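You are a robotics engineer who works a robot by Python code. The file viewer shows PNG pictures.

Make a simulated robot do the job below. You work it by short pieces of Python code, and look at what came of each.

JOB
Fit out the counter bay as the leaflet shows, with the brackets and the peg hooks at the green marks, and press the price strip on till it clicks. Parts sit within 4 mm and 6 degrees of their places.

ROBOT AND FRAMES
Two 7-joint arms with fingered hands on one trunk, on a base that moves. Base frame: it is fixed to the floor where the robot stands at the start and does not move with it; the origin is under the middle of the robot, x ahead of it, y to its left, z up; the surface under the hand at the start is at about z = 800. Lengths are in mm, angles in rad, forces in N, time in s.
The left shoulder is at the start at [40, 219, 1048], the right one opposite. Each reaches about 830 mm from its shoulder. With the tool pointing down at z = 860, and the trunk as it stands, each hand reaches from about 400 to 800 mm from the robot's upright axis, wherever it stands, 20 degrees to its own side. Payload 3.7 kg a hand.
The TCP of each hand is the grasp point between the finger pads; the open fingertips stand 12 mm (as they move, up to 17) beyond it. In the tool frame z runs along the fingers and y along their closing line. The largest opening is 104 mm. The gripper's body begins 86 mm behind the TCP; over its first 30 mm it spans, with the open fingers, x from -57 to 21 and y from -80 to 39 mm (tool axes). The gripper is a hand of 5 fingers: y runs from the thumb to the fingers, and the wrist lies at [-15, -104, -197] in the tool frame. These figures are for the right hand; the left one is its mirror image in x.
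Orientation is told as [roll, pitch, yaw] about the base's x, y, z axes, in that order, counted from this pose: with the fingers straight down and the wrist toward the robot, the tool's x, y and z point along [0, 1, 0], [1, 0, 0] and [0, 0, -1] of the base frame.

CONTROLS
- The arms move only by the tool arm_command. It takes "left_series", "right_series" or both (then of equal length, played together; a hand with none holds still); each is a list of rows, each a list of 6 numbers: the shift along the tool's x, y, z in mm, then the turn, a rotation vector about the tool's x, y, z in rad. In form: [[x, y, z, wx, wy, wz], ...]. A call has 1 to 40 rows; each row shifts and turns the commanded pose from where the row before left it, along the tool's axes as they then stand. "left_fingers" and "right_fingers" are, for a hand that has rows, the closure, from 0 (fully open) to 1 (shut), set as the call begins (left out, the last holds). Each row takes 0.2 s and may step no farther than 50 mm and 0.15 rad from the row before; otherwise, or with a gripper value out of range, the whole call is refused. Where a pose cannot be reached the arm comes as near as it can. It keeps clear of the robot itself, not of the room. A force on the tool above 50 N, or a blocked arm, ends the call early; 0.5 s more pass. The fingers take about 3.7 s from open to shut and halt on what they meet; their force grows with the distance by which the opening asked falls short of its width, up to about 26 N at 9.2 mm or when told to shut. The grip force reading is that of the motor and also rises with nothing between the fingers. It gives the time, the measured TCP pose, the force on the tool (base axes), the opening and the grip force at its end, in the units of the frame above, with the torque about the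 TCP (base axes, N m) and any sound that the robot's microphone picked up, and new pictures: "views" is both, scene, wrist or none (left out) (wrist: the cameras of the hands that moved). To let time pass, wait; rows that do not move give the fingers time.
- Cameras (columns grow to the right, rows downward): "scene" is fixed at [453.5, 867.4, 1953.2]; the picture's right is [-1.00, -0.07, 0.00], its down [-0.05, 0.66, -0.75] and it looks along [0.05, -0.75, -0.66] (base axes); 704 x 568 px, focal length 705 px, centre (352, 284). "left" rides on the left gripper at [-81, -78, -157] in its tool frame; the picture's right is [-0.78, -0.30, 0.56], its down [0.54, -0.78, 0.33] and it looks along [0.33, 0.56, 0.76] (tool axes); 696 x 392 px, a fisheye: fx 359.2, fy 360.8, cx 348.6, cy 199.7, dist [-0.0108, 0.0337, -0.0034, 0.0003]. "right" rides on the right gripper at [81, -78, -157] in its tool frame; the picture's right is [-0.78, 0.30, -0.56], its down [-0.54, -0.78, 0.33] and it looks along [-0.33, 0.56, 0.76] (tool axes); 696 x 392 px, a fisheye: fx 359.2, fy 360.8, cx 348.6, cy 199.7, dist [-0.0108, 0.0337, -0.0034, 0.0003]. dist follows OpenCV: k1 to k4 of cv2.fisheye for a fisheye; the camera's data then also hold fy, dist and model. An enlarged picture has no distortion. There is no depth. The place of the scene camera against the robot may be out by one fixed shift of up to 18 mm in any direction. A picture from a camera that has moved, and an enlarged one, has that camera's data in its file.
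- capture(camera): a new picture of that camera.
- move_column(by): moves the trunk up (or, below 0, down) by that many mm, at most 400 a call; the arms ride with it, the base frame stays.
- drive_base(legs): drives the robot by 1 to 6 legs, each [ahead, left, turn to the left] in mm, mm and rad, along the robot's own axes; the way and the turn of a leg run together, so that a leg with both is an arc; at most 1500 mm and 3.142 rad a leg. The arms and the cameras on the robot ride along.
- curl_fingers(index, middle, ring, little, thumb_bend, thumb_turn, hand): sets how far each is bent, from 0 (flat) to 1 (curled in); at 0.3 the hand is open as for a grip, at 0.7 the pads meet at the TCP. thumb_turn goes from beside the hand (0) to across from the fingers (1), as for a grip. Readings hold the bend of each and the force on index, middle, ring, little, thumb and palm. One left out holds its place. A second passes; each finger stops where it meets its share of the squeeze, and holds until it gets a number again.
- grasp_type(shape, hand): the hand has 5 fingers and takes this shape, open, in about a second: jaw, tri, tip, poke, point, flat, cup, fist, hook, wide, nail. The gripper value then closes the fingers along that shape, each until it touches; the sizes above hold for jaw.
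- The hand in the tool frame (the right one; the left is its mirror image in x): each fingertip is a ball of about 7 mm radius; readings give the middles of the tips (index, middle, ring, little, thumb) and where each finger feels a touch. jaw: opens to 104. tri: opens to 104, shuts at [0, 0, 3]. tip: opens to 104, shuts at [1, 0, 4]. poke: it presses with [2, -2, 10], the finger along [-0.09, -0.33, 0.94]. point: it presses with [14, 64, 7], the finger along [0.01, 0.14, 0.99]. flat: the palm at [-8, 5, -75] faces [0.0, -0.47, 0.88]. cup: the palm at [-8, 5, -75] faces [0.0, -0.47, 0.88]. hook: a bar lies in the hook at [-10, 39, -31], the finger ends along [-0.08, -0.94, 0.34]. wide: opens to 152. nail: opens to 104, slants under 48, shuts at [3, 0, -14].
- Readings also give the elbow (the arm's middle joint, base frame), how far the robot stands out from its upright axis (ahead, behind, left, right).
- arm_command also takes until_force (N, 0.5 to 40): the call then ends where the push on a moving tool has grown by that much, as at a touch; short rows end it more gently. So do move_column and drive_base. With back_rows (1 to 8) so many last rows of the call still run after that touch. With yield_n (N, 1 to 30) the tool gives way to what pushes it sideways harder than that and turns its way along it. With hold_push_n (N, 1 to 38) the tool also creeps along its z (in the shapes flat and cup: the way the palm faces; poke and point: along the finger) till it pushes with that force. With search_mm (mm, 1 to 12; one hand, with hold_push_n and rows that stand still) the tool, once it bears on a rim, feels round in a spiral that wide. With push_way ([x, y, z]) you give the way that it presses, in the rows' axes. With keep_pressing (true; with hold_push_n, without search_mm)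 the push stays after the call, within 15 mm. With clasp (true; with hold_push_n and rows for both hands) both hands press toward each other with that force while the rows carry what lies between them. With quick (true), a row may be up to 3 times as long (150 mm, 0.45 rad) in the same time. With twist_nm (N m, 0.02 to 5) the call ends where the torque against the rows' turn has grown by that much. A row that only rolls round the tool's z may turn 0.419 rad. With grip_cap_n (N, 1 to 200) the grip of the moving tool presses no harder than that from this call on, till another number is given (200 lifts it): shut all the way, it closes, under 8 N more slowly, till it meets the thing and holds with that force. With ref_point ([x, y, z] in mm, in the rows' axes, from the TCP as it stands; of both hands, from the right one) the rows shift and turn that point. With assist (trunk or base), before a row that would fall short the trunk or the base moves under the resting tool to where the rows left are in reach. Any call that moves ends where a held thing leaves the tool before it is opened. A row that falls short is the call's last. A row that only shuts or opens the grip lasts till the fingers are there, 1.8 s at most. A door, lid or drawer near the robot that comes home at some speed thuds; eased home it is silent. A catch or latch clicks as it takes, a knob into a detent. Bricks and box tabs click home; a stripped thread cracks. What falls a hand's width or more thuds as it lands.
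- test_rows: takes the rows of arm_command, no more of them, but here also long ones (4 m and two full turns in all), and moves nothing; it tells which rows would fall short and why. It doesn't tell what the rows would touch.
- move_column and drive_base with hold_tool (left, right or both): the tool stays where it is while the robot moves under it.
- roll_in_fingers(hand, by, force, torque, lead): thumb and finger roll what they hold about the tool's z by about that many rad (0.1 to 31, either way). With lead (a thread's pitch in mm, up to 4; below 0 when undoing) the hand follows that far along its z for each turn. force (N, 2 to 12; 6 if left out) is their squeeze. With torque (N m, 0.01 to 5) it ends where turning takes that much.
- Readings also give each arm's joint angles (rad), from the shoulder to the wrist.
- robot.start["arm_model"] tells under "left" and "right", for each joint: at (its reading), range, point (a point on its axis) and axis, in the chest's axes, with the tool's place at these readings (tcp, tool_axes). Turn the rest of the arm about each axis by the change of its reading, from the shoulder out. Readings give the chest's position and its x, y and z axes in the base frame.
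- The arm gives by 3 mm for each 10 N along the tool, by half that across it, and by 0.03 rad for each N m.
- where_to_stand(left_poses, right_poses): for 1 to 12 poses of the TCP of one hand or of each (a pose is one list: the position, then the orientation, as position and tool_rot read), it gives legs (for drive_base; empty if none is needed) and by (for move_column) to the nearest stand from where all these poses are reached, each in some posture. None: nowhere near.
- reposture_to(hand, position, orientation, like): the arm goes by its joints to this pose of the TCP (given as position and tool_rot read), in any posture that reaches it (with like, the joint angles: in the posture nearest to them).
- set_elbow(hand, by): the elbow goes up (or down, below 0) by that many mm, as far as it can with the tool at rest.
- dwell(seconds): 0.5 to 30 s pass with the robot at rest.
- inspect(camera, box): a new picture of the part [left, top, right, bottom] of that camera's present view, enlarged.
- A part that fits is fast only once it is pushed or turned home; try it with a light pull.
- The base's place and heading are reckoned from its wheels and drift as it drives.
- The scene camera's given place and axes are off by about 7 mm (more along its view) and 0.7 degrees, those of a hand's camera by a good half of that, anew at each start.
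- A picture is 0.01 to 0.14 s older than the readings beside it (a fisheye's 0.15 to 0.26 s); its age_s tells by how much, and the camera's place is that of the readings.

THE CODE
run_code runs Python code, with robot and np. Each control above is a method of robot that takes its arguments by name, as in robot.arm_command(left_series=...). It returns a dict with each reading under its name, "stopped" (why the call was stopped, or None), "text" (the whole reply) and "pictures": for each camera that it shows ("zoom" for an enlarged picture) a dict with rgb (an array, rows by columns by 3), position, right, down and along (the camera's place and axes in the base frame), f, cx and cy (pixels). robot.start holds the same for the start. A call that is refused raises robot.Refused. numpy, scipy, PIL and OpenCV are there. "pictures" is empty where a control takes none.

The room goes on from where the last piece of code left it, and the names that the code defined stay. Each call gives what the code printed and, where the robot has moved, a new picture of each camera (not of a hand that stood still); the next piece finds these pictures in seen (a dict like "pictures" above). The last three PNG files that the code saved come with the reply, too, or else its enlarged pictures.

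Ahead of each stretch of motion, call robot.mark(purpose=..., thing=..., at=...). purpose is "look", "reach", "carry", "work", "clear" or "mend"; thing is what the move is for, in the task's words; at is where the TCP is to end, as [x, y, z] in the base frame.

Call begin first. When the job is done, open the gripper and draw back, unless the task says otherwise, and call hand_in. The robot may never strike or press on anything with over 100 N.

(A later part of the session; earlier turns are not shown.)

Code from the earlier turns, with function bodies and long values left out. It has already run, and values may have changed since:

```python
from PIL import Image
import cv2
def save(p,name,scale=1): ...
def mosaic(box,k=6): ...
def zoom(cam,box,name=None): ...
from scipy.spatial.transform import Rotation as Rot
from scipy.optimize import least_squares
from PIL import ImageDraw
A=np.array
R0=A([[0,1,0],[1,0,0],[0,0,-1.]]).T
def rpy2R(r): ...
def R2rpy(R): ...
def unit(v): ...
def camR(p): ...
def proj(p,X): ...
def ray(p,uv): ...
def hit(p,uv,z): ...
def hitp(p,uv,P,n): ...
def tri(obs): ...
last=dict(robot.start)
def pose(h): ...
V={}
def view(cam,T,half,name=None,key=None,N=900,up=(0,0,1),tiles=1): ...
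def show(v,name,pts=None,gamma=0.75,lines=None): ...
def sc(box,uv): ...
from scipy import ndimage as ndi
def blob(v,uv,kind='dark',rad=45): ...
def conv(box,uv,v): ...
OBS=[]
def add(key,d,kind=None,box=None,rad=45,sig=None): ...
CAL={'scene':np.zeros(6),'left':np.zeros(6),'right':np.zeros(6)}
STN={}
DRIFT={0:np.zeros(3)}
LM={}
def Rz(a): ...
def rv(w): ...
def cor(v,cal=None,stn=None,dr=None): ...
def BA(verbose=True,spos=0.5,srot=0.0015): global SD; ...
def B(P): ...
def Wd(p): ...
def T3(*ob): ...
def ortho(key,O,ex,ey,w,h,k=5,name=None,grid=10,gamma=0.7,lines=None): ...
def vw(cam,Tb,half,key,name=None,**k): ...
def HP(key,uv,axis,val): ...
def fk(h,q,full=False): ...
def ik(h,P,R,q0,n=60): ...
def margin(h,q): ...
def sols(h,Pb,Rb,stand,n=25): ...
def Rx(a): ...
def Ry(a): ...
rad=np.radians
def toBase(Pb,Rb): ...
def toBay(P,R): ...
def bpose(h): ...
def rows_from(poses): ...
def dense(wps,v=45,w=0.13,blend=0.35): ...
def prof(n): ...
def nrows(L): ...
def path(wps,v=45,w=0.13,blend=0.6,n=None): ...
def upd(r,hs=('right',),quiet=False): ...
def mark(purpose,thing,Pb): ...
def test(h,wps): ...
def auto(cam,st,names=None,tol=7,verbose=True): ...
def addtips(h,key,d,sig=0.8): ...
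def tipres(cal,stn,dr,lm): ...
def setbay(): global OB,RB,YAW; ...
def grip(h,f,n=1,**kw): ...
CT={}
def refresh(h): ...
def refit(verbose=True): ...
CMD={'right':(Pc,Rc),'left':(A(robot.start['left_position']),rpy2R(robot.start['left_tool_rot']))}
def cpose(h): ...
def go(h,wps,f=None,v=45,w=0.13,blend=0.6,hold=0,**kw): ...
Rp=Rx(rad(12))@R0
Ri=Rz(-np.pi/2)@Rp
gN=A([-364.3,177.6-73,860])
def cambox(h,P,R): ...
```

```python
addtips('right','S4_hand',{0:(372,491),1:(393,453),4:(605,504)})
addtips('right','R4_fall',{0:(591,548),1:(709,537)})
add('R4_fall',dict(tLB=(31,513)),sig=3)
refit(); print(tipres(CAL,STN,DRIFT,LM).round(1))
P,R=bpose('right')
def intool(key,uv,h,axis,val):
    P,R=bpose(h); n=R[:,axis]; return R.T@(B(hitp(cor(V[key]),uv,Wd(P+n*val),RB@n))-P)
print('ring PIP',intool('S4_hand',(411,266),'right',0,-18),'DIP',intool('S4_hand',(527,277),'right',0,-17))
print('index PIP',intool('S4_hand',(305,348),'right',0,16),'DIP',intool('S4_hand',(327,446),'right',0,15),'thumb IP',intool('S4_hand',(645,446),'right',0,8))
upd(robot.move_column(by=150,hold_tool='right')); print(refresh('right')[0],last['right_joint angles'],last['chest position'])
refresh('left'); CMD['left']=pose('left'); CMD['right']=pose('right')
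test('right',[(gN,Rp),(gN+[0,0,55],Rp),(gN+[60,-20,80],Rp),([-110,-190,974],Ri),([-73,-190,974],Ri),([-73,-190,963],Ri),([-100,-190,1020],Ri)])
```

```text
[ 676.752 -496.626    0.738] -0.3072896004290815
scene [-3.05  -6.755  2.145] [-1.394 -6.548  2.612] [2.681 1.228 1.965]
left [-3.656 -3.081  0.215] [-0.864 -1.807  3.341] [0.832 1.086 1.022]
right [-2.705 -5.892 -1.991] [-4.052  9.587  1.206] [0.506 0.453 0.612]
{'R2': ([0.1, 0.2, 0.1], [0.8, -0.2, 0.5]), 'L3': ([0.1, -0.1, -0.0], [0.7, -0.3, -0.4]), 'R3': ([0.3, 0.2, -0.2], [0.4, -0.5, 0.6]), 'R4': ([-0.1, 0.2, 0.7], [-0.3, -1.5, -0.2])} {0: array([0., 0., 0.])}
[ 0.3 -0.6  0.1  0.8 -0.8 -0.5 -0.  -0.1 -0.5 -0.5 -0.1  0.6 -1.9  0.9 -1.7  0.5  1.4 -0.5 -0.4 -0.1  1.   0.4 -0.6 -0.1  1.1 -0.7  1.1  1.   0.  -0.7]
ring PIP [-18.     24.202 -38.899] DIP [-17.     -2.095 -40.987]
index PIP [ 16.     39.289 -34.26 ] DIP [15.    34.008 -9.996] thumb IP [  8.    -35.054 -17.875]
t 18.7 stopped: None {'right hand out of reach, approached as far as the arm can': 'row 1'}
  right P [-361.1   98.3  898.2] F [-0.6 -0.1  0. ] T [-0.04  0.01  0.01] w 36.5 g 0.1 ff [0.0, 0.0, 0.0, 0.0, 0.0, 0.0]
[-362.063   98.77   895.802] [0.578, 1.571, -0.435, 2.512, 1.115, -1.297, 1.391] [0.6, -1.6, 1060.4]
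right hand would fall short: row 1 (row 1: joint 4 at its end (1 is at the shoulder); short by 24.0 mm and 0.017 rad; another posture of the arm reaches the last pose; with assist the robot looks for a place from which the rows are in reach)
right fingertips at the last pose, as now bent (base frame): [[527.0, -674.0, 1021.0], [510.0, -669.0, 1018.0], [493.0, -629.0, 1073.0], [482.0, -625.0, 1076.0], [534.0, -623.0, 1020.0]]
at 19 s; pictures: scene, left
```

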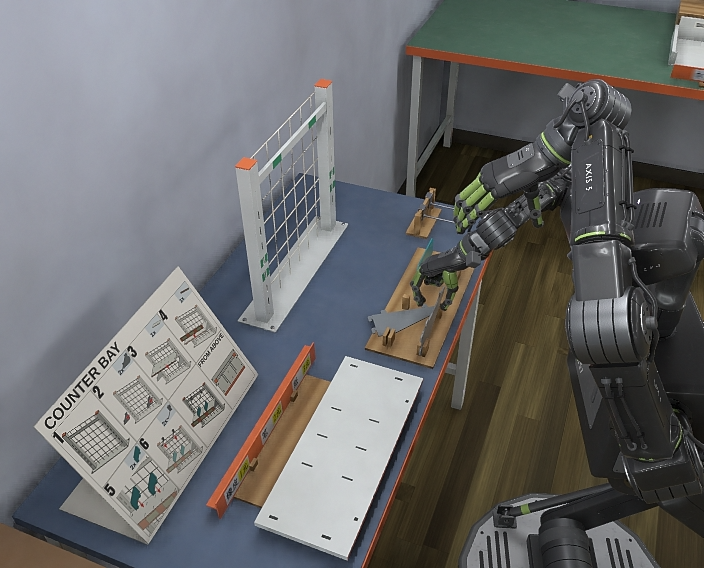

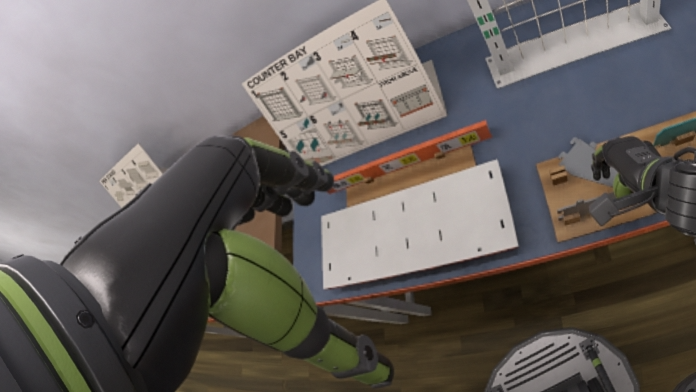

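```python
def stand():
    c=A(last['chest position']); ax=A(last['chest axes'][0]); P,R=toBay(c,np.eye(3)); a=R@ax
    return (P[0],P[1],np.arctan2(a[1],a[0]),P[2])
def ikn(h,Pb,Rb,st,q0=None):
    x,y,th,zc=st; q,e=ik(h,Rz(-th)@(A(Pb,float)-[x,y,zc]),Rz(-th)@Rb,last[h+'_joint angles'] if q0 is None else q0); return q,e
s=stand(); print(s)
qi=[1.121, 1.08, -0.527, 1.314, 0.363, -1.758, 1.759]
for d in [(0,0,0,0),(0,0,0,-60),(0,0,0,-80),(0,0,0,-100),(-25,0,0,0),(-35,0,0,0),(-20,0,0,-40),(0,0,-.15,0),(0,0,-.3,0),(0,-100,-.3,0)]:
    st=A(s)+d
    print(d)
    for nm,P,R,q0 in [('pick',gN,Rp,None),('lift',gN+[0,0,55],Rp,None),('ins',[-73,-190,974],Ri,qi)]:
        q,e=ikn('right',P,R,st,q0); print('   ',nm,q.round(2),round(e,4))
```

```text
(np.float64(-794.2124592043607), np.float64(267.3179875985764), np.float64(0.3072896004290815), np.float64(1059.6621780968808))
(0, 0, 0, 0)
    pick [ 0.51  1.57 -0.56  2.51  0.95 -1.19  1.44] 0.0143
    lift [ 0.63  1.54 -0.4   2.51  1.17 -1.35  1.37] 0.0028
    ins [ 1.51  0.79 -0.72  0.63  0.2  -1.71  1.43] 0.0
(0, 0, 0, -60)
    pick [ 0.63  1.54 -0.38  2.51  1.19 -1.37  1.36] 0.0001
    lift [ 0.83  1.35 -0.26  2.45  1.34 -1.69  1.28] 0.0002
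    ins [ 1.72  0.7  -0.76  0.41  0.12 -1.68  1.34] 0.0007
(0, 0, 0, -80)
    pick [ 0.69  1.49 -0.33  2.5   1.26 -1.47  1.33] 0.0007
    lift [ 0.92  1.27 -0.24  2.42  1.37 -1.82  1.26] 0.0
    ins [ 1.85  0.63 -0.79  0.21  0.08 -1.61  1.31] 0.0008
(0, 0, 0, -100)
    pick [ 0.76  1.42 -0.29  2.47  1.31 -1.59  1.3 ] 0.0
    lift [ 1.01  1.18 -0.23  2.38  1.38 -1.94  1.25] 0.0
    ins [ 1.96  0.55 -0.77  0.03 -0.01 -1.53  1.28] 0.022
(-25, 0, 0, 0)
    pick [ 0.5   1.49 -0.52  2.44  0.95 -1.23  1.37] 0.0004
    lift [ 0.63  1.45 -0.39  2.43  1.14 -1.41  1.29] 0.0001
    ins [ 1.75  0.58 -0.75  0.05  0.07 -1.41  1.38] 0.0145
(-35, 0, 0, 0)
    pick [ 0.51  1.46 -0.51  2.41  0.95 -1.25  1.34] 0.0005
    lift [ 0.64  1.41 -0.38  2.39  1.13 -1.43  1.26] 0.0002
    ins [ 1.57  0.68 -0.57  0.43 -0.01 -1.6   1.37] 0.0499
(-20, 0, 0, -40)
    pick [ 0.59  1.49 -0.42  2.46  1.1  -1.34  1.33] 0.0
    lift [ 0.76  1.37 -0.32  2.41  1.25 -1.59  1.25] 0.0
    ins [ 1.84  0.57 -0.71  0.03 -0.01 -1.45  1.34] 0.0317
(0, 0, -0.15, 0)
    pick [ 0.58  1.11 -0.49  2.43  0.88 -1.52  1.2 ] 0.0
    lift [ 0.77  1.05 -0.43  2.41  1.04 -1.7   1.19] 0.0003
    ins [ 1.75  0.4  -0.77  0.03  0.11 -1.41  1.4 ] 0.0232
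(0, 0, -0.3, 0)
    pick [ 0.75  0.85 -0.64  2.31  0.82 -1.6   1.08] 0.0
    lift [ 0.91  0.82 -0.6   2.3   0.96 -1.74  1.1 ] 0.0001
    ins [ 1.73  0.23 -0.79  0.03  0.13 -1.42  1.42] 0.1344
(0, -100, -0.3, 0)
    pick [ 0.91  0.54 -0.88  2.25  0.65 -1.78  1.26] 0.0
    lift [ 1.06  0.5  -0.83  2.24  0.79 -1.89  1.29] 0.0
    ins [ 1.72  0.08 -0.84  0.03  0.18 -1.51  1.55] 0.091
at 19 s; pictures: none, as the robot has not moved
```

```python
mark('reach','standing bracket',gN)
upd(robot.move_column(by=-80,hold_tool='right')); print(refresh('right')[0],last['right_joint angles'],last['chest position'])
refresh('left'); CMD['left']=pose('left'); CMD['right']=pose('right')
gN=A([-364.3,177.6-72,858])
go('right',[(gN,Rp)],f=0.8,v=15)
print(last['right_joint angles'],last['right_fingertips'])
```

```text
t 20.4 stopped: None 
  right P [-359.2   98.   898. ] F [ 1.  -0.4  0.4] T [ 0.03  0.02 -0.02] w 36.5 g 0.0 ff [0.0, 0.0, 0.1, 0.0, 0.0, 0.0]
[-361.124   98.715  898.561] [0.913, 1.382, -0.347, 2.426, 1.356, -1.669, 1.281] [0.4, -3.2, 980.1]
t 21.9 stopped: None {"right joints allow a turn about the tool's z of": [1.92, -4.189]}
  right P [-366.5  105.4  856.5] F [ 0.4  0.5 -0.3] T [0.01 0.   0.04] w 21.4 g 0.1 ff [0.0, 0.0, 0.0, 0.0, 0.0, 0.0]
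  rows 5 rest [-364.4  105.1  857.9] err [-0.1 -0.5 -0.1] [ 1.  4. -2.]
[0.754, 1.47, -0.389, 2.494, 1.251, -1.491, 1.335] [[8.0, 16.2, 4.6], [-9.5, 16.4, 2.2], [-24.9, -6.6, -56.3], [-35.8, -8.0, -62.0], [0.3, -16.1, 2.0]]
at 22 s; pictures: scene, right, left
```

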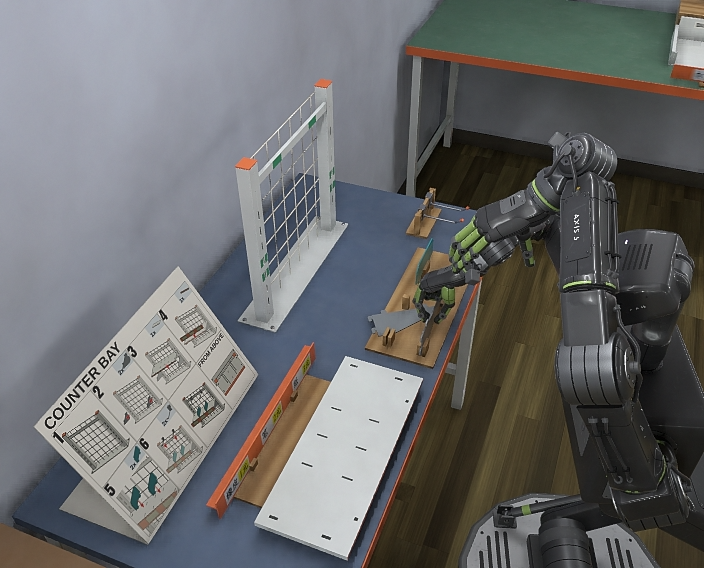

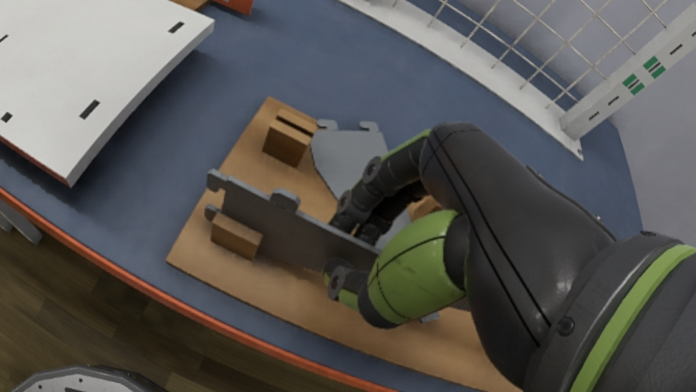

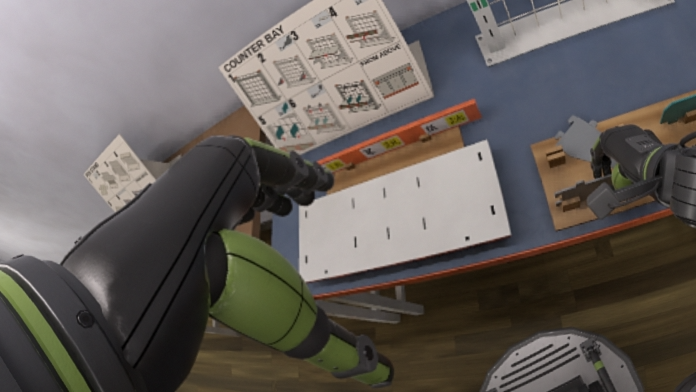

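```python
def tipsinfo(h): print('  tips',last[h+'_fingertips'],'bend',last[h+'_bend'])
grip('right',1.0,grip_cap_n=15); tipsinfo('right')
refresh('right'); vw('right',[-364,140,855],65,'R5_br',None,N=900)
mark('carry','bracket',[-72,-190,961])
go('right',[(gN+[0,0,15],Rp)],v=10); tipsinfo('right')
vw('right',[-364,140,870],65,'R6_br','a.png',N=900)
upd(robot.dwell(seconds=1.0)); tipsinfo('right'); refresh('right')
vw('right',[-364,140,870],65,'R7_br','b.png',N=900)
vw('scene',[-365,105,880],70,'S7_hand','c.png',N=900);
```

```text
t 23.6 stopped: None {'left_mean force': [-0.17, -0.23, -0.23], 'right_mean force': [0.5, -0.31, 0.2], 'right_touch': [[8.1, 0.3, 3.3], [-9.5, 0.2, 4.4], None, None, [-0.1, -2.7, 1.2]], "right joints allow a turn about the tool's z of": [1.92, -4.189]}
  right P [-366.2  105.9  856.3] F [ 2.4 -0.9 -1.2] T [-0.   -0.03  0.  ] w 0.0 g 14.8 ff [7.1, 6.4, 0.0, 0.0, 12.7, 0.1]
  tips [[8.2, 4.3, 3.8], [-8.6, 5.1, 4.4], [-24.6, -7.4, -59.8], [-35.7, -8.3, -66.4], [0.0, -7.4, 1.4]] bend [0.7, 0.71, 0.98, 0.99, 0.69, 1.0]
t 24.7 stopped: None {'right_touch': [[8.9, 0.1, 4.0], [-9.4, -0.6, 4.0], None, [-36.5, -5.1, -48.4], [1.1, -3.0, 1.7]], "right joints allow a turn about the tool's z of": [1.92, -4.189]}
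  right P [-365.4  106.4  868.9] F [ 1.9  2.9 -6.2] T [-0.12  0.01  0.03] w 0.0 g 15.4 ff [7.3, 5.7, 0.0, 3.2, 11.8, 0.0]
  rows 3 rest [-364.8  107.4  869.8] err [-0.5  1.8 -3.2] [-4.  6. -1.]
  tips [[9.0, 4.8, 3.9], [-8.6, 5.1, 4.4], [-25.5, -6.1, -65.4], [-36.7, -5.5, -71.4], [0.2, -7.3, 2.0]] bend [0.7, 0.71, 1.0, 1.0, 0.69, 1.0]
t 25.7 stopped: None {'left_mean force': [0.24, -0.05, -0.11], 'right_mean force': [3.17, 2.32, -6.62], 'right_touch': [[9.6, 0.1, 4.9], [-9.5, -0.1, 4.1], None, [-36.5, -4.6, -48.5], [1.0, -3.2, 2.1]]}
  right P [-365.4  106.3  869. ] F [ 1.7  3.8 -6.1] T [-0.14  0.02  0.04] w 0.0 g 15.0 ff [7.2, 5.5, 0.0, 3.7, 12.0, 0.1]
  tips [[9.0, 4.8, 3.9], [-8.6, 5.1, 4.4], [-24.8, -4.2, -65.2], [-36.7, -5.5, -71.4], [0.2, -7.3, 2.0]] bend [0.7, 0.71, 1.0, 1.0, 0.69, 1.0]
at 26 s; pictures: scene, right, a.png, b.png, c.png
```

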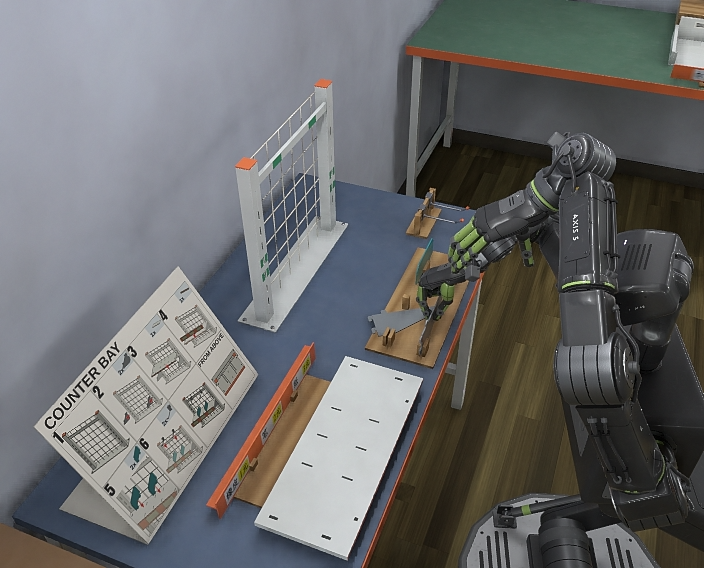

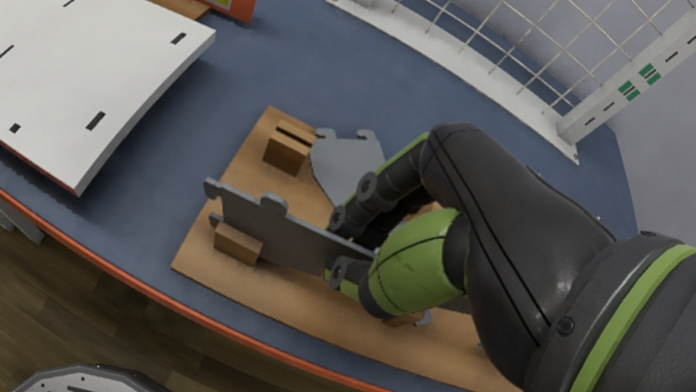

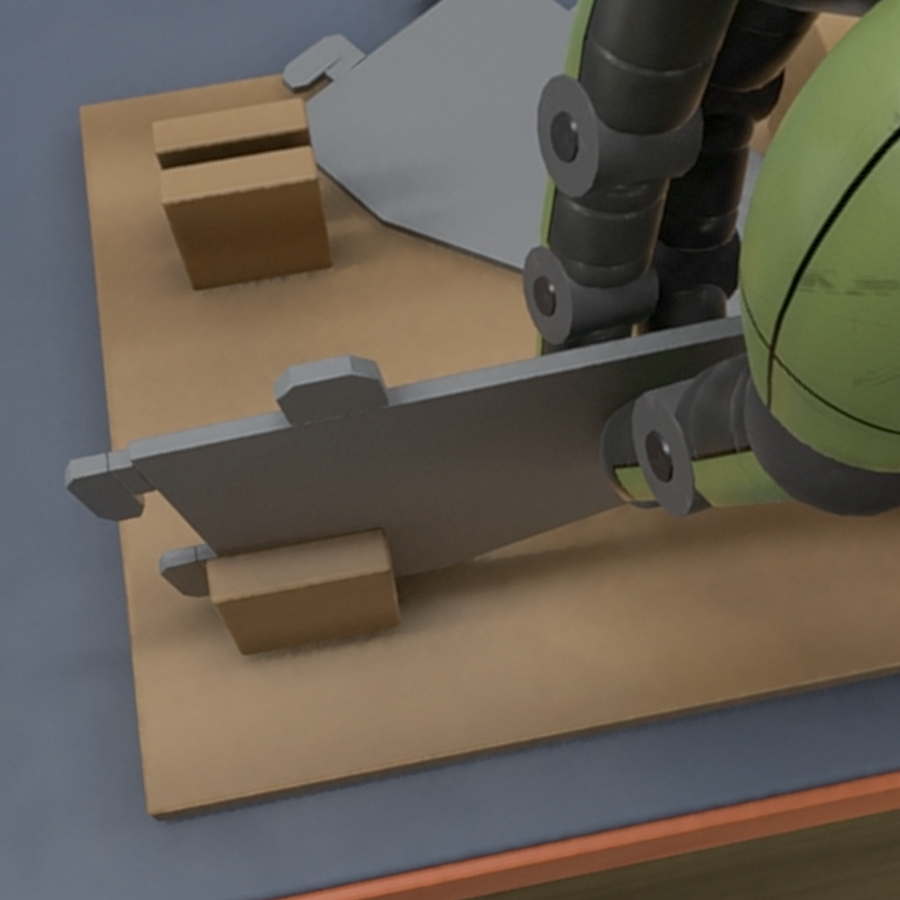

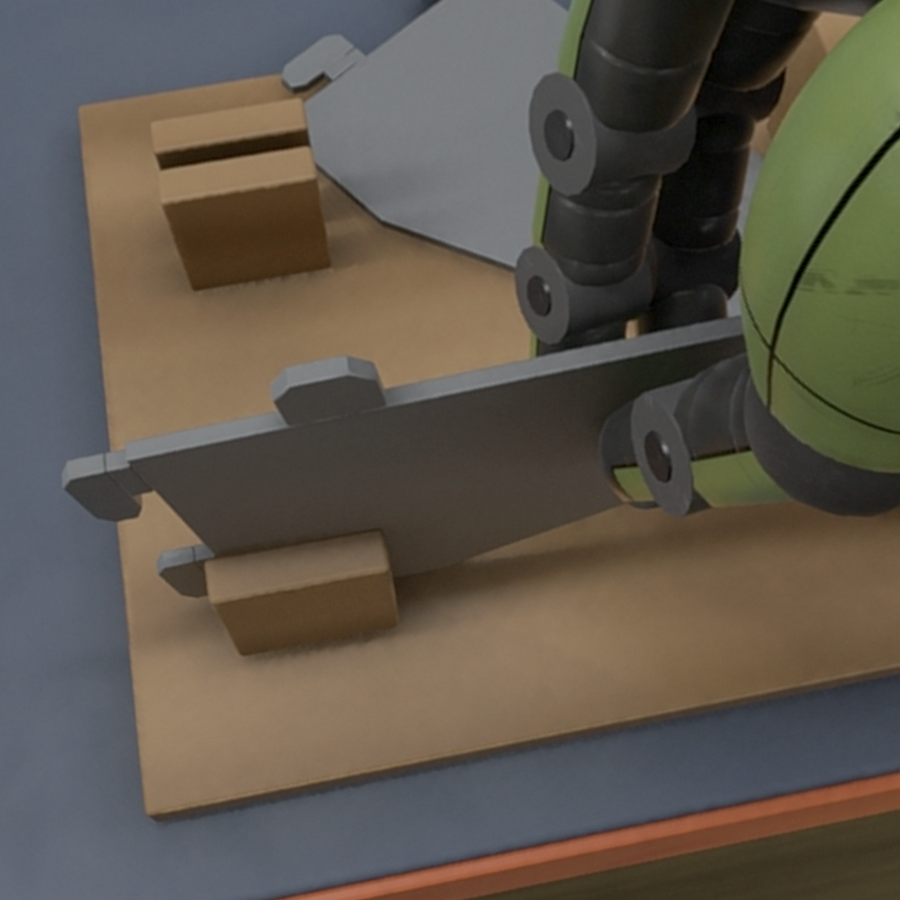

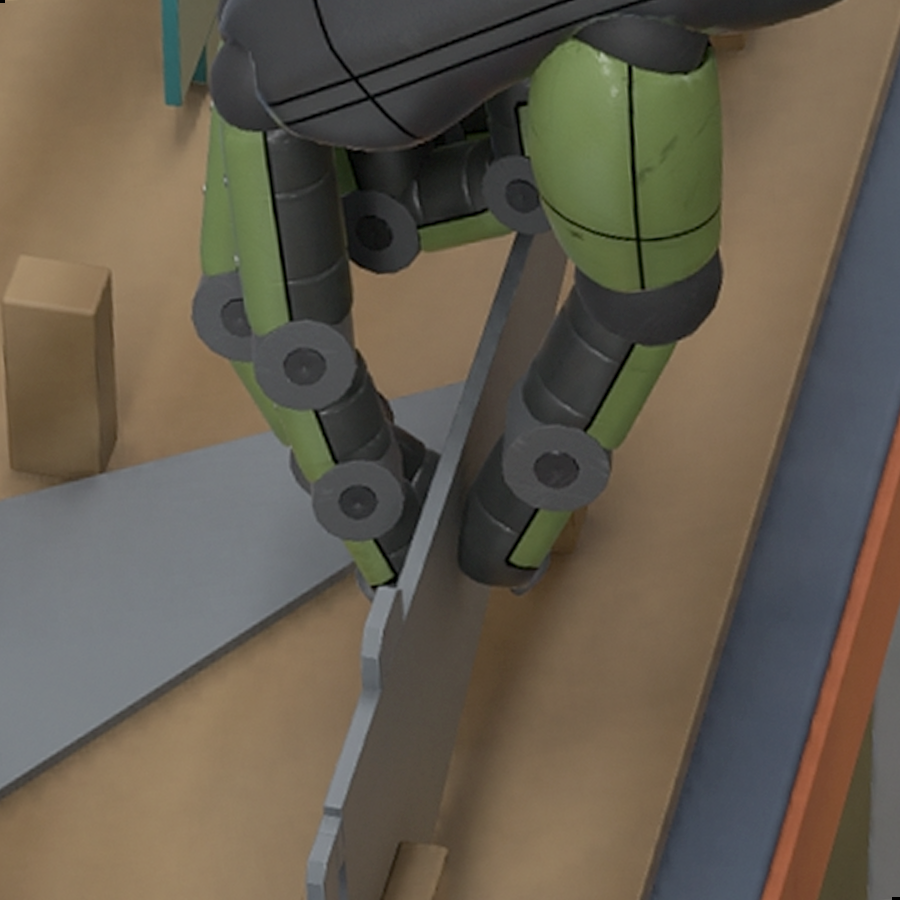

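```python
c0=HP('L3_fall',(362,360),'z',809.6); c1=HP('L3_fall',(947,661),'z',809.6); c2=HP('L3_fall',(213,576),'z',809.6)
print(c0,c1,c2,np.linalg.norm(c1-c0),np.linalg.norm(c2-c0))
print(T3(('L3_fall',(362,360)),('S3_fall',(210,577)),('R4_fall',(469,322))),T3(('L3_fall',(213,576)),('S3_fall',(296,792)),('R4_fall',(269,498))))
es=unit(c1-c0); eh=np.cross(es,[0,0,1]); 
if eh@(c2-c0)<0: eh=-eh
im=ortho('L3_fall',c0-15*es-15*eh,es,eh,190,92,8,None,0)
im=Image.fromarray(im); d=ImageDraw.Draw(im)
PROF=A([(0,0),(23,0),(23,-8.5),(26,-11.5),(34,-11.5),(37,-8.5),(37,0),(123,0),(123,-8.5),(126,-11.5),(134,-11.5),(137,-8.5),(137,0),(165,0),(165,16),(35,70),(0,70),(0,51.5),(-3.8,51.5),(-3.8,56.5),(-5.8,59.5),(-9,59.5),(-11,56.5),(-11,45),(-8.5,42),(0,42),(0,11.5),(-3.8,11.5),(-3.8,16.5),(-5.8,19.5),(-9,19.5),(-11,16.5),(-11,5),(-8.5,2),(0,2)],float)
for p in PROF:
    x,y=(p+15)*8; d.ellipse([x-1.5,y-1.5,x+1.5,y+1.5],fill=(255,0,0))
im.save('a.png'); FALL=(c0,es,eh)
vw('scene',[-365,105,860],110,'S7_br','b.png',N=1100);
refresh('left'); vw('left',[-365,130,860],90,'L7_br','c.png',N=900);
```

```text
[-219.194   98.811  809.6  ] [-356.613    8.254  809.6  ] [-257.07   156.551  809.6  ] 164.57417975232866 69.05459496046099
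(array([-219.463,   98.954,  810.281]), [0.08, 0.2, 0.15]) (array([-255.206,  153.915,  807.808]), [2.6, 1.56, 3.78])
at 26 s; pictures: a.png, b.png, c.png
```

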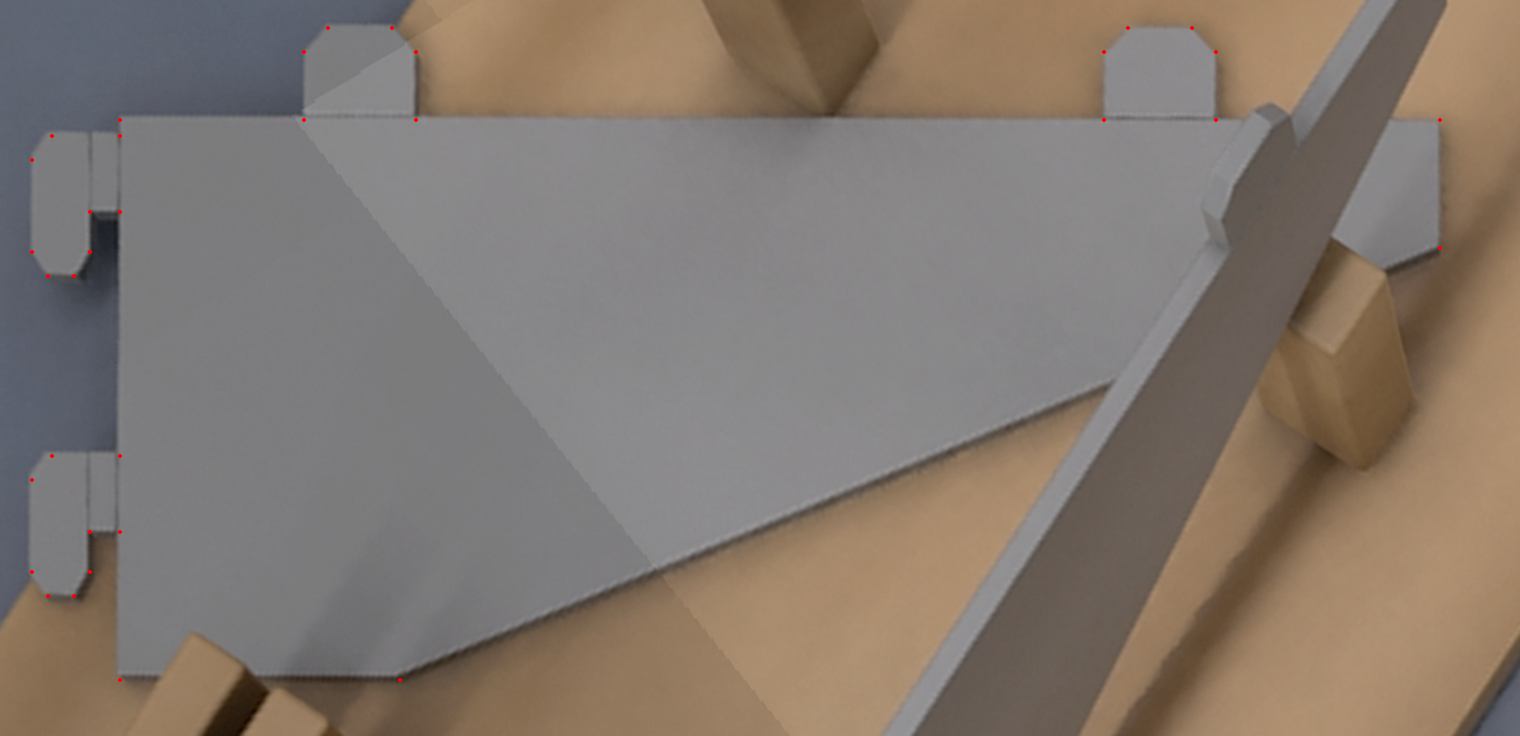

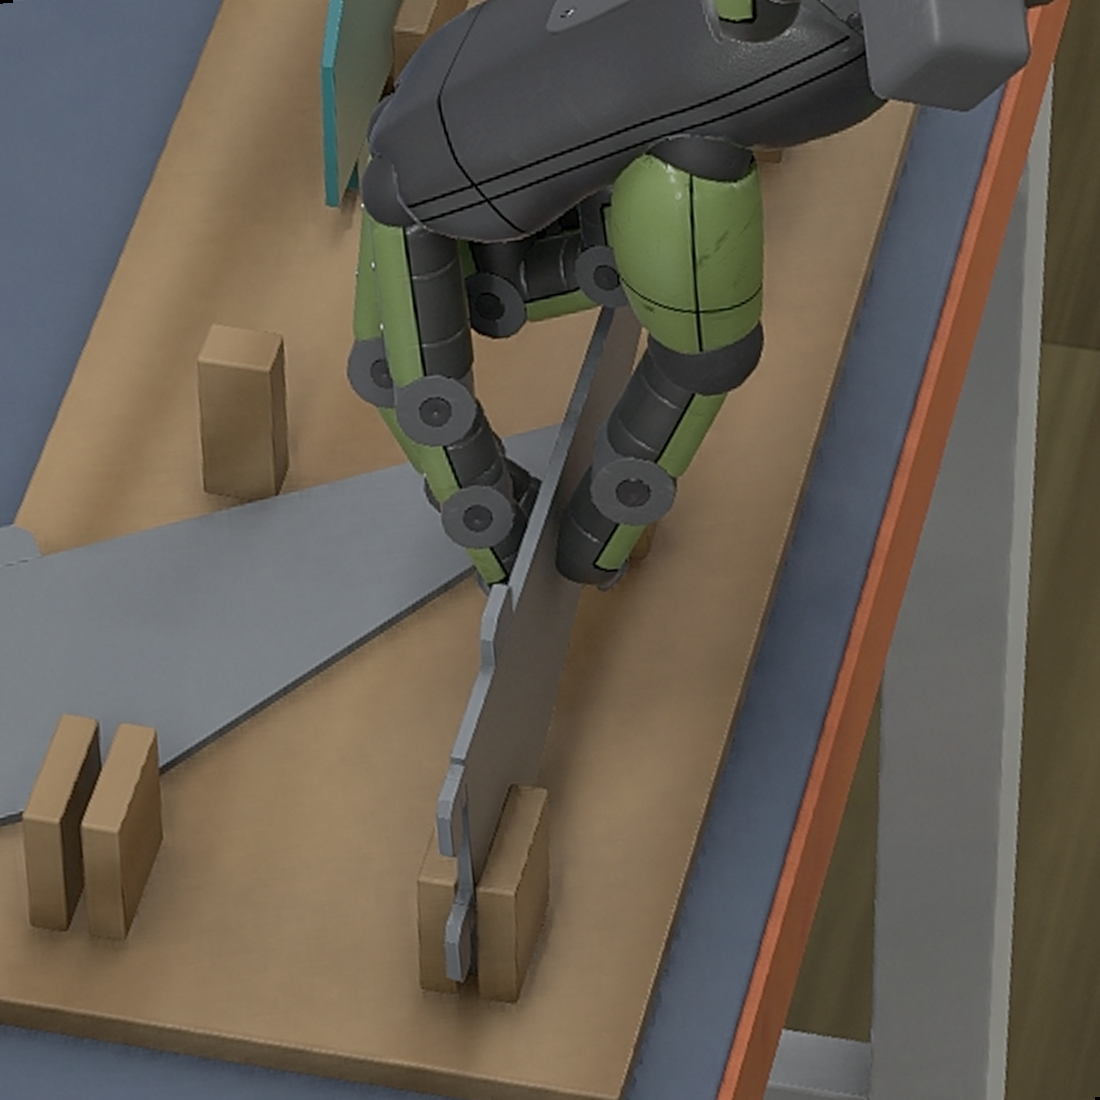

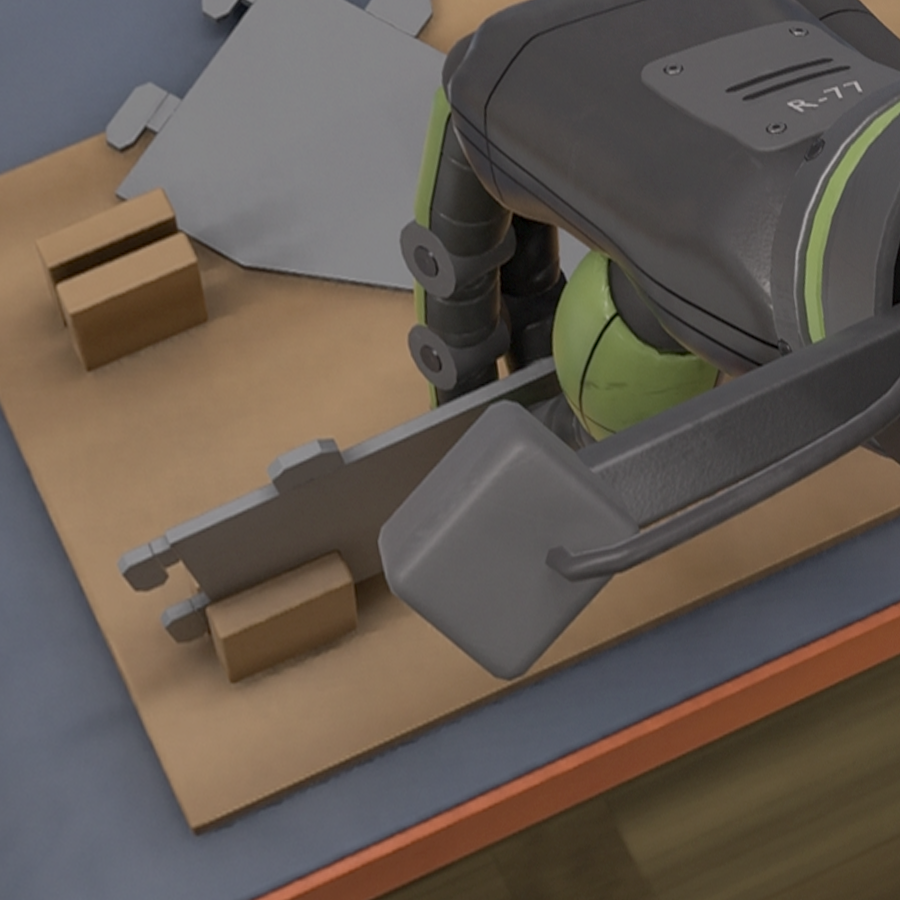

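```python
PROF=A([(0,0),(23,0),(23,-8.4),(26,-11.5),(34,-11.5),(37,-8.4),(37,0),(123,0),(123,-8.4),(126,-11.5),(134,-11.5),(137,-8.4),(137,0),(165,0),(165,16),(35,70),(0,70),(0,51.8),(-3.7,51.8),(-3.7,56.8),(-5.7,59.8),(-9,59.8),(-11,56.8),(-11,44.4),(-8.6,41.9),(0,41.9),(0,11.8),(-3.7,11.8),(-3.7,16.8),(-5.7,19.8),(-9,19.8),(-11,16.8),(-11,4.4),(-8.6,1.9),(0,1.9)],float)
BR=dict(prof=-PROF,t=3.0)
def bp(s,h,y=1.5): return A([-s,y,-h],float)
def fitpts(T0,obs):
    def res(x):
        P=T0[0]+x[:3];R=rv(x[3:])@T0[1]
        return np.concatenate([proj(cor(V[k]),Wd(P+R@A(p)))-uv for k,p,uv in obs]+[x[:3]/200,x[3:]/2])
    s=least_squares(res,np.zeros(6),loss='soft_l1',f_scale=2,x_scale=[1,1,1,.01,.01,.01]); print('pt res',np.linalg.norm(s.fun[:-6].reshape(-1,2),axis=1).round(1))
    return T0[0]+s.x[:3],rv(s.x[3:])@T0[1]
def samples(M,T,v,step=1.2):
    pr=M['prof'];t=M['t']/2; c=T[1].T@(B(v['position'])-T[0]); sg=np.sign(c[1])
    ar=np.sum(pr[:,0]*np.roll(pr[:,1],-1)-np.roll(pr[:,0],-1)*pr[:,1]); out=[]
    cont=pr.astype(np.float32).reshape(-1,1,2)
    for a,b in zip(pr,np.roll(pr,-1,0)):
        L=np.linalg.norm(b-a); d=(b-a)/L; n=A([d[1],-d[0]])*np.sign(ar); k=max(1,int(L/(step if L<20 else 2*step)))
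        for u in (np.arange(k)+.5)/k:
            p=a+u*(b-a); out.append([p[0],sg*t,p[1],d[0],0,d[1]])
            if n@(c[[0,2]]-p)>0:
                q=p+(c[[0,2]]-p)*2*t/(abs(c[1])+t)
                if abs(c[1])<t or cv2.pointPolygonTest(cont,(float(q[0]),float(q[1])),False)<0: out.append([p[0],-sg*t,p[1],d[0],0,d[1]])
    return A(out)
def fitedge(M,T,keys,rng_mm=(0.9,0.6,0.4,0.4),mask=None,samp=None):
    G={k:ndi.gaussian_filter(np.sqrt(V[k]['rgb'].astype(float)),(1.2,1.2,0)) for k in keys}
    for rg in rng_mm:
        D=[]
        for k in keys:
            v=cor(V[k]); S=(samp or samples)(M,T,v)
            if mask and k in mask: S=S[mask[k](S)]
            X=Wd(T[0]+S[:,:3]@T[1].T); u=proj(v,X); u2=proj(v,Wd(T[0]+(S[:,:3]+S[:,3:])@T[1].T)); d=u2-u; d/=np.linalg.norm(d,axis=1)[:,None]; n=np.stack([-d[:,1],d[:,0]],1)
            ppm=v['f']/np.linalg.norm(X.mean(0)-v['position']); ts=np.arange(-rg*ppm-1,rg*ppm+1.01,0.25)
            N=V[k]['rgb'].shape[0]; ok=(u.min(1)>12)&(u.max(1)<N-12); S,u,n=S[ok],u[ok],n[ok]
            pp=u[:,None]+ts[None,:,None]*n[:,None]-.5
            g=np.sqrt(sum(np.gradient(ndi.gaussian_filter1d(ndi.map_coordinates(G[k][...,c],[pp[...,1],pp[...,0]],order=1),2,axis=1,mode='nearest'),0.25,axis=1)**2 for c in range(3)))
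            j=g.argmax(1); gm=g.max(1); ok=(j>3)&(j<len(ts)-4)&(gm>0.12)
            D.append((v,S[ok,:3],u[ok]+ts[j[ok],None]*n[ok],n[ok],ppm))
        def res(x):
            P=T[0]+x[:3];R=rv(x[3:])@T[1]
            return np.concatenate([((proj(v,Wd(P+S@R.T))-u)*n).sum(1)/ppm for v,S,u,n,ppm in D]+[x[:3]/50,x[3:]/.5])
        s=least_squares(res,np.zeros(6),loss='cauchy',f_scale=0.15,x_scale=[1,1,1,.01,.01,.01]); T=(T[0]+s.x[:3],rv(s.x[3:])@T[1])
    print('edge fit n',[len(d[1]) for d in D],'median |r| mm',np.median(np.abs(s.fun)).round(3)); return T
def draw(M,T,key,name):
    v=cor(V[key]); L=[Wd(T[0]+np.stack([p[:,0],np.full(len(p),y),p[:,1]],1)@T[1].T) for y in(-M['t']/2,M['t']/2) for p in [np.vstack([M['prof'],M['prof'][:1]])]]
    show(v,name,lines=L)
def deg(R): return np.degrees(Rot.from_matrix(R).as_rotvec()).round(2)
T=(A([-364.5,178,880.]),Rz(np.pi/2))
T=fitpts(T,[('R7_br',bp(0,0),(130,460)),('R7_br',bp(0,0,-1.5),(125,442)),('R7_br',bp(23,0),(288,424)),('R7_br',bp(37,0),(386,406)),('R7_br',bp(-11,4.4),(64,488)),('R7_br',bp(-9,19.8),(109,521)),('R7_br',bp(-11,44.4),(160,570)),('S7_br',bp(0,0,-1.5),(451,757)),('S7_br',bp(0,0),(465,759)),('S7_br',bp(-9,59.8),(461,981)),('L7_br',bp(0,0),(170,545)),('L7_br',bp(37,0),(344,463))])
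T=fitedge(BR,T,['R7_br','S7_br','L7_br']); print(T[0],deg(T[1]@Rz(-np.pi/2)))
P,R=bpose('right'); print('TCP in bracket',T[1].T@(P-T[0]))
draw(BR,T,'R7_br','a.png'); draw(BR,T,'S7_br','b.png')
```

```text
pt res [ 3.3  0.9  3.8  1.1  1.2  8.2  3.6  7.   5.7  4.  12.3 10.6]
edge fit n [222, 163, 108] median |r| mm 0.144
[-363.529  183.152  877.901] [-7.16 -0.5  -1.94]
TCP in bracket [-74.169  -1.171 -17.316]
at 26 s; pictures: a.png, b.png
```

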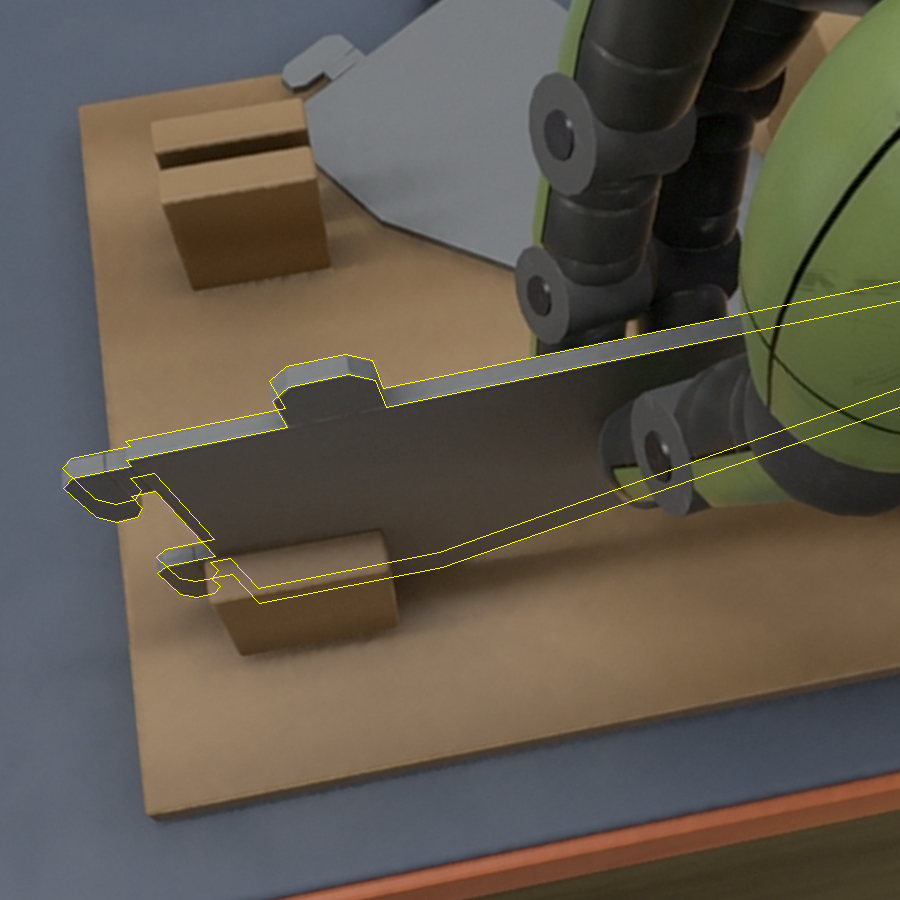

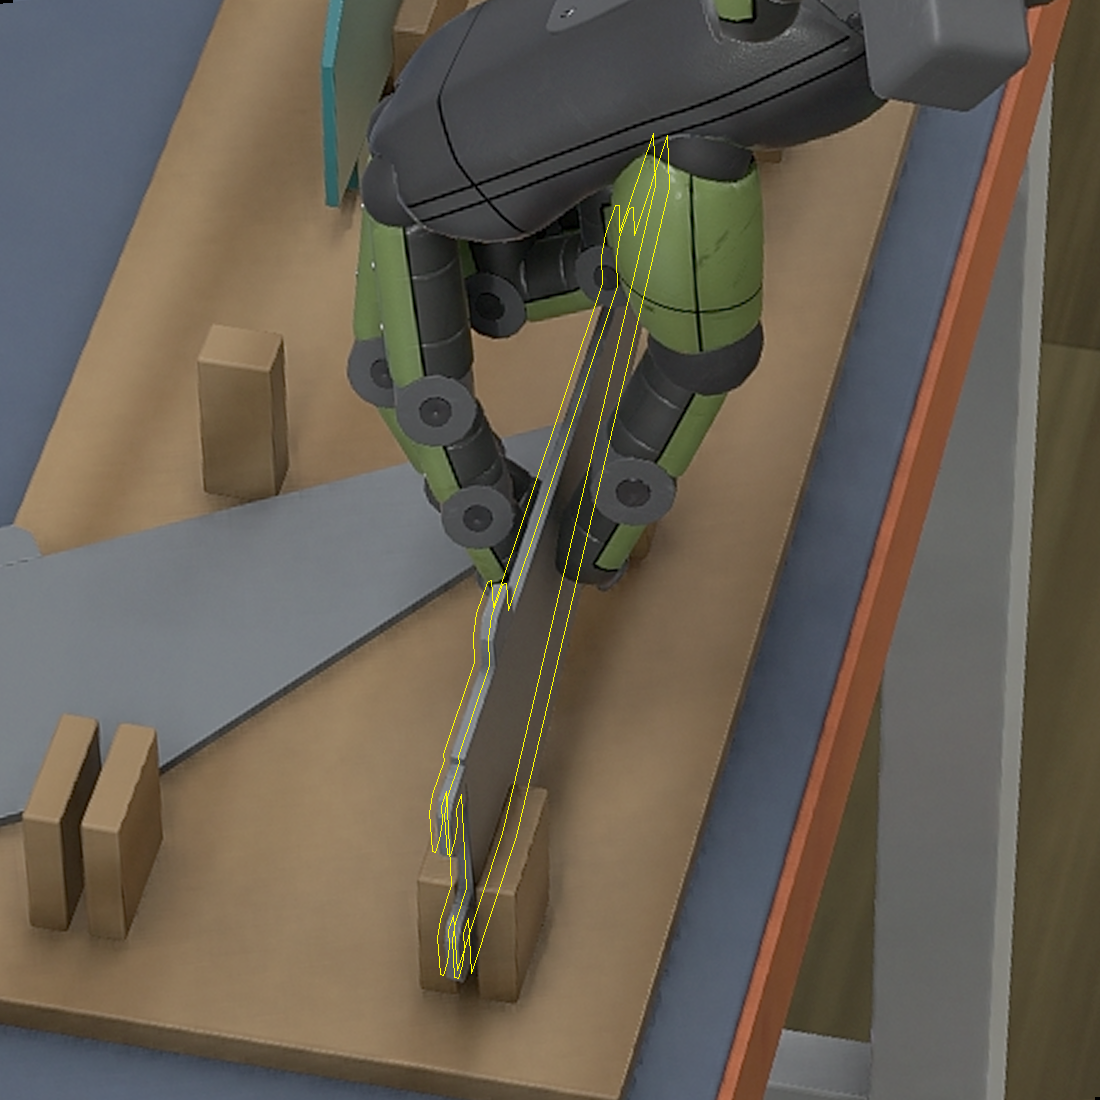

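```python
def loc(cam,st,names=None,tol=7,verbose=False):
    """localise one station against fixed landmarks"""
    got=auto(cam,st,names,tol,verbose); ob=[o for o in OBS if V[o[1]]['st']==st]
    if not ob: print('no landmarks'); return
    def res(x): return np.concatenate([(proj(cor(V[o[1]],stn={st:x}),LM[o[0]])-o[2])/o[3] for o in ob]+[x[:3]/0.8,x[3:]/0.002])
    s=least_squares(res,np.zeros(6),loss='soft_l1',x_scale=[1,1,1,.003,.003,.003]); STN[st]=s.x
    v=V[ob[0][1]]; d=RB.T@(s.x[:3]+np.cross(s.x[3:],v['tool'][0]-v['position']))
    print('loc',st,got,'tcp offset',d.round(2),'rot',(RB.T@s.x[3:]*1000).round(1),'res',np.abs(s.fun[:-6]).max().round(2)); return d
loc('right','R7')
go('right',[(gN+[2.8,0,15],Rp)],hold=2); tipsinfo('right')
loc('right','R8'); vw('right',[-364,140,870],65,'R8_br',None,N=900)
T=fitedge(BR,T,['R8_br'],(3,2,1.2,.8,.5,.4),mask={'R8_br':lambda S:S[:,0]>-75}); print(T[0],deg(T[1]@Rz(-np.pi/2))); draw(BR,T,'R8_br','a.png')
```

```text
loc R7 ['gR1a', 'gR1b', 'gR2a', 'gR2b', 'hRB', 'hRF'] tcp offset [-0.43  0.33 -1.56] rot [0.5 2.2 0.6] res 0.25
t 26.3 stopped: None {'left_mean force': [-0.07, 0.52, -0.17], 'right_mean force': [-0.02, 0.14, -1.71], 'right_touch': [[8.0, 0.8, 3.7], [-8.5, 0.3, 4.2], None, None, [1.1, -2.4, 1.5]], "right joints allow a turn about the tool's z of": [1.745, -4.189]}
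  right P [-363.1  105.6  870.9] F [-0.6  0.3 -1.3] T [-0.06 -0.01  0.01] w 0.0 g 15.5 ff [7.4, 5.7, 0.0, 0.0, 13.4, 0.0]
  rows 3 rest [-363.5  106.1  870.3] err [-2.   0.5 -2.7] [ 1.  4. -1.]
  tips [[8.6, 4.0, 4.4], [-9.1, 4.8, 4.2], [-24.8, -4.2, -65.2], [-36.7, -5.5, -71.4], [0.2, -7.3, 2.0]] bend [0.7, 0.71, 1.0, 1.0, 0.68, 1.0]

loc R8 ['gR1a', 'gR1b', 'gR2a', 'gR2b', 'hRB', 'hRF'] tcp offset [ 0.24 -0.37 -0.23] rot [-1.  -0.  -1.1] res 0.43
edge fit n [218] median |r| mm 0.05
[-363.471  180.611  881.834] [-4.92  0.81 -0.85]
at 26 s; pictures: scene, a.png
```

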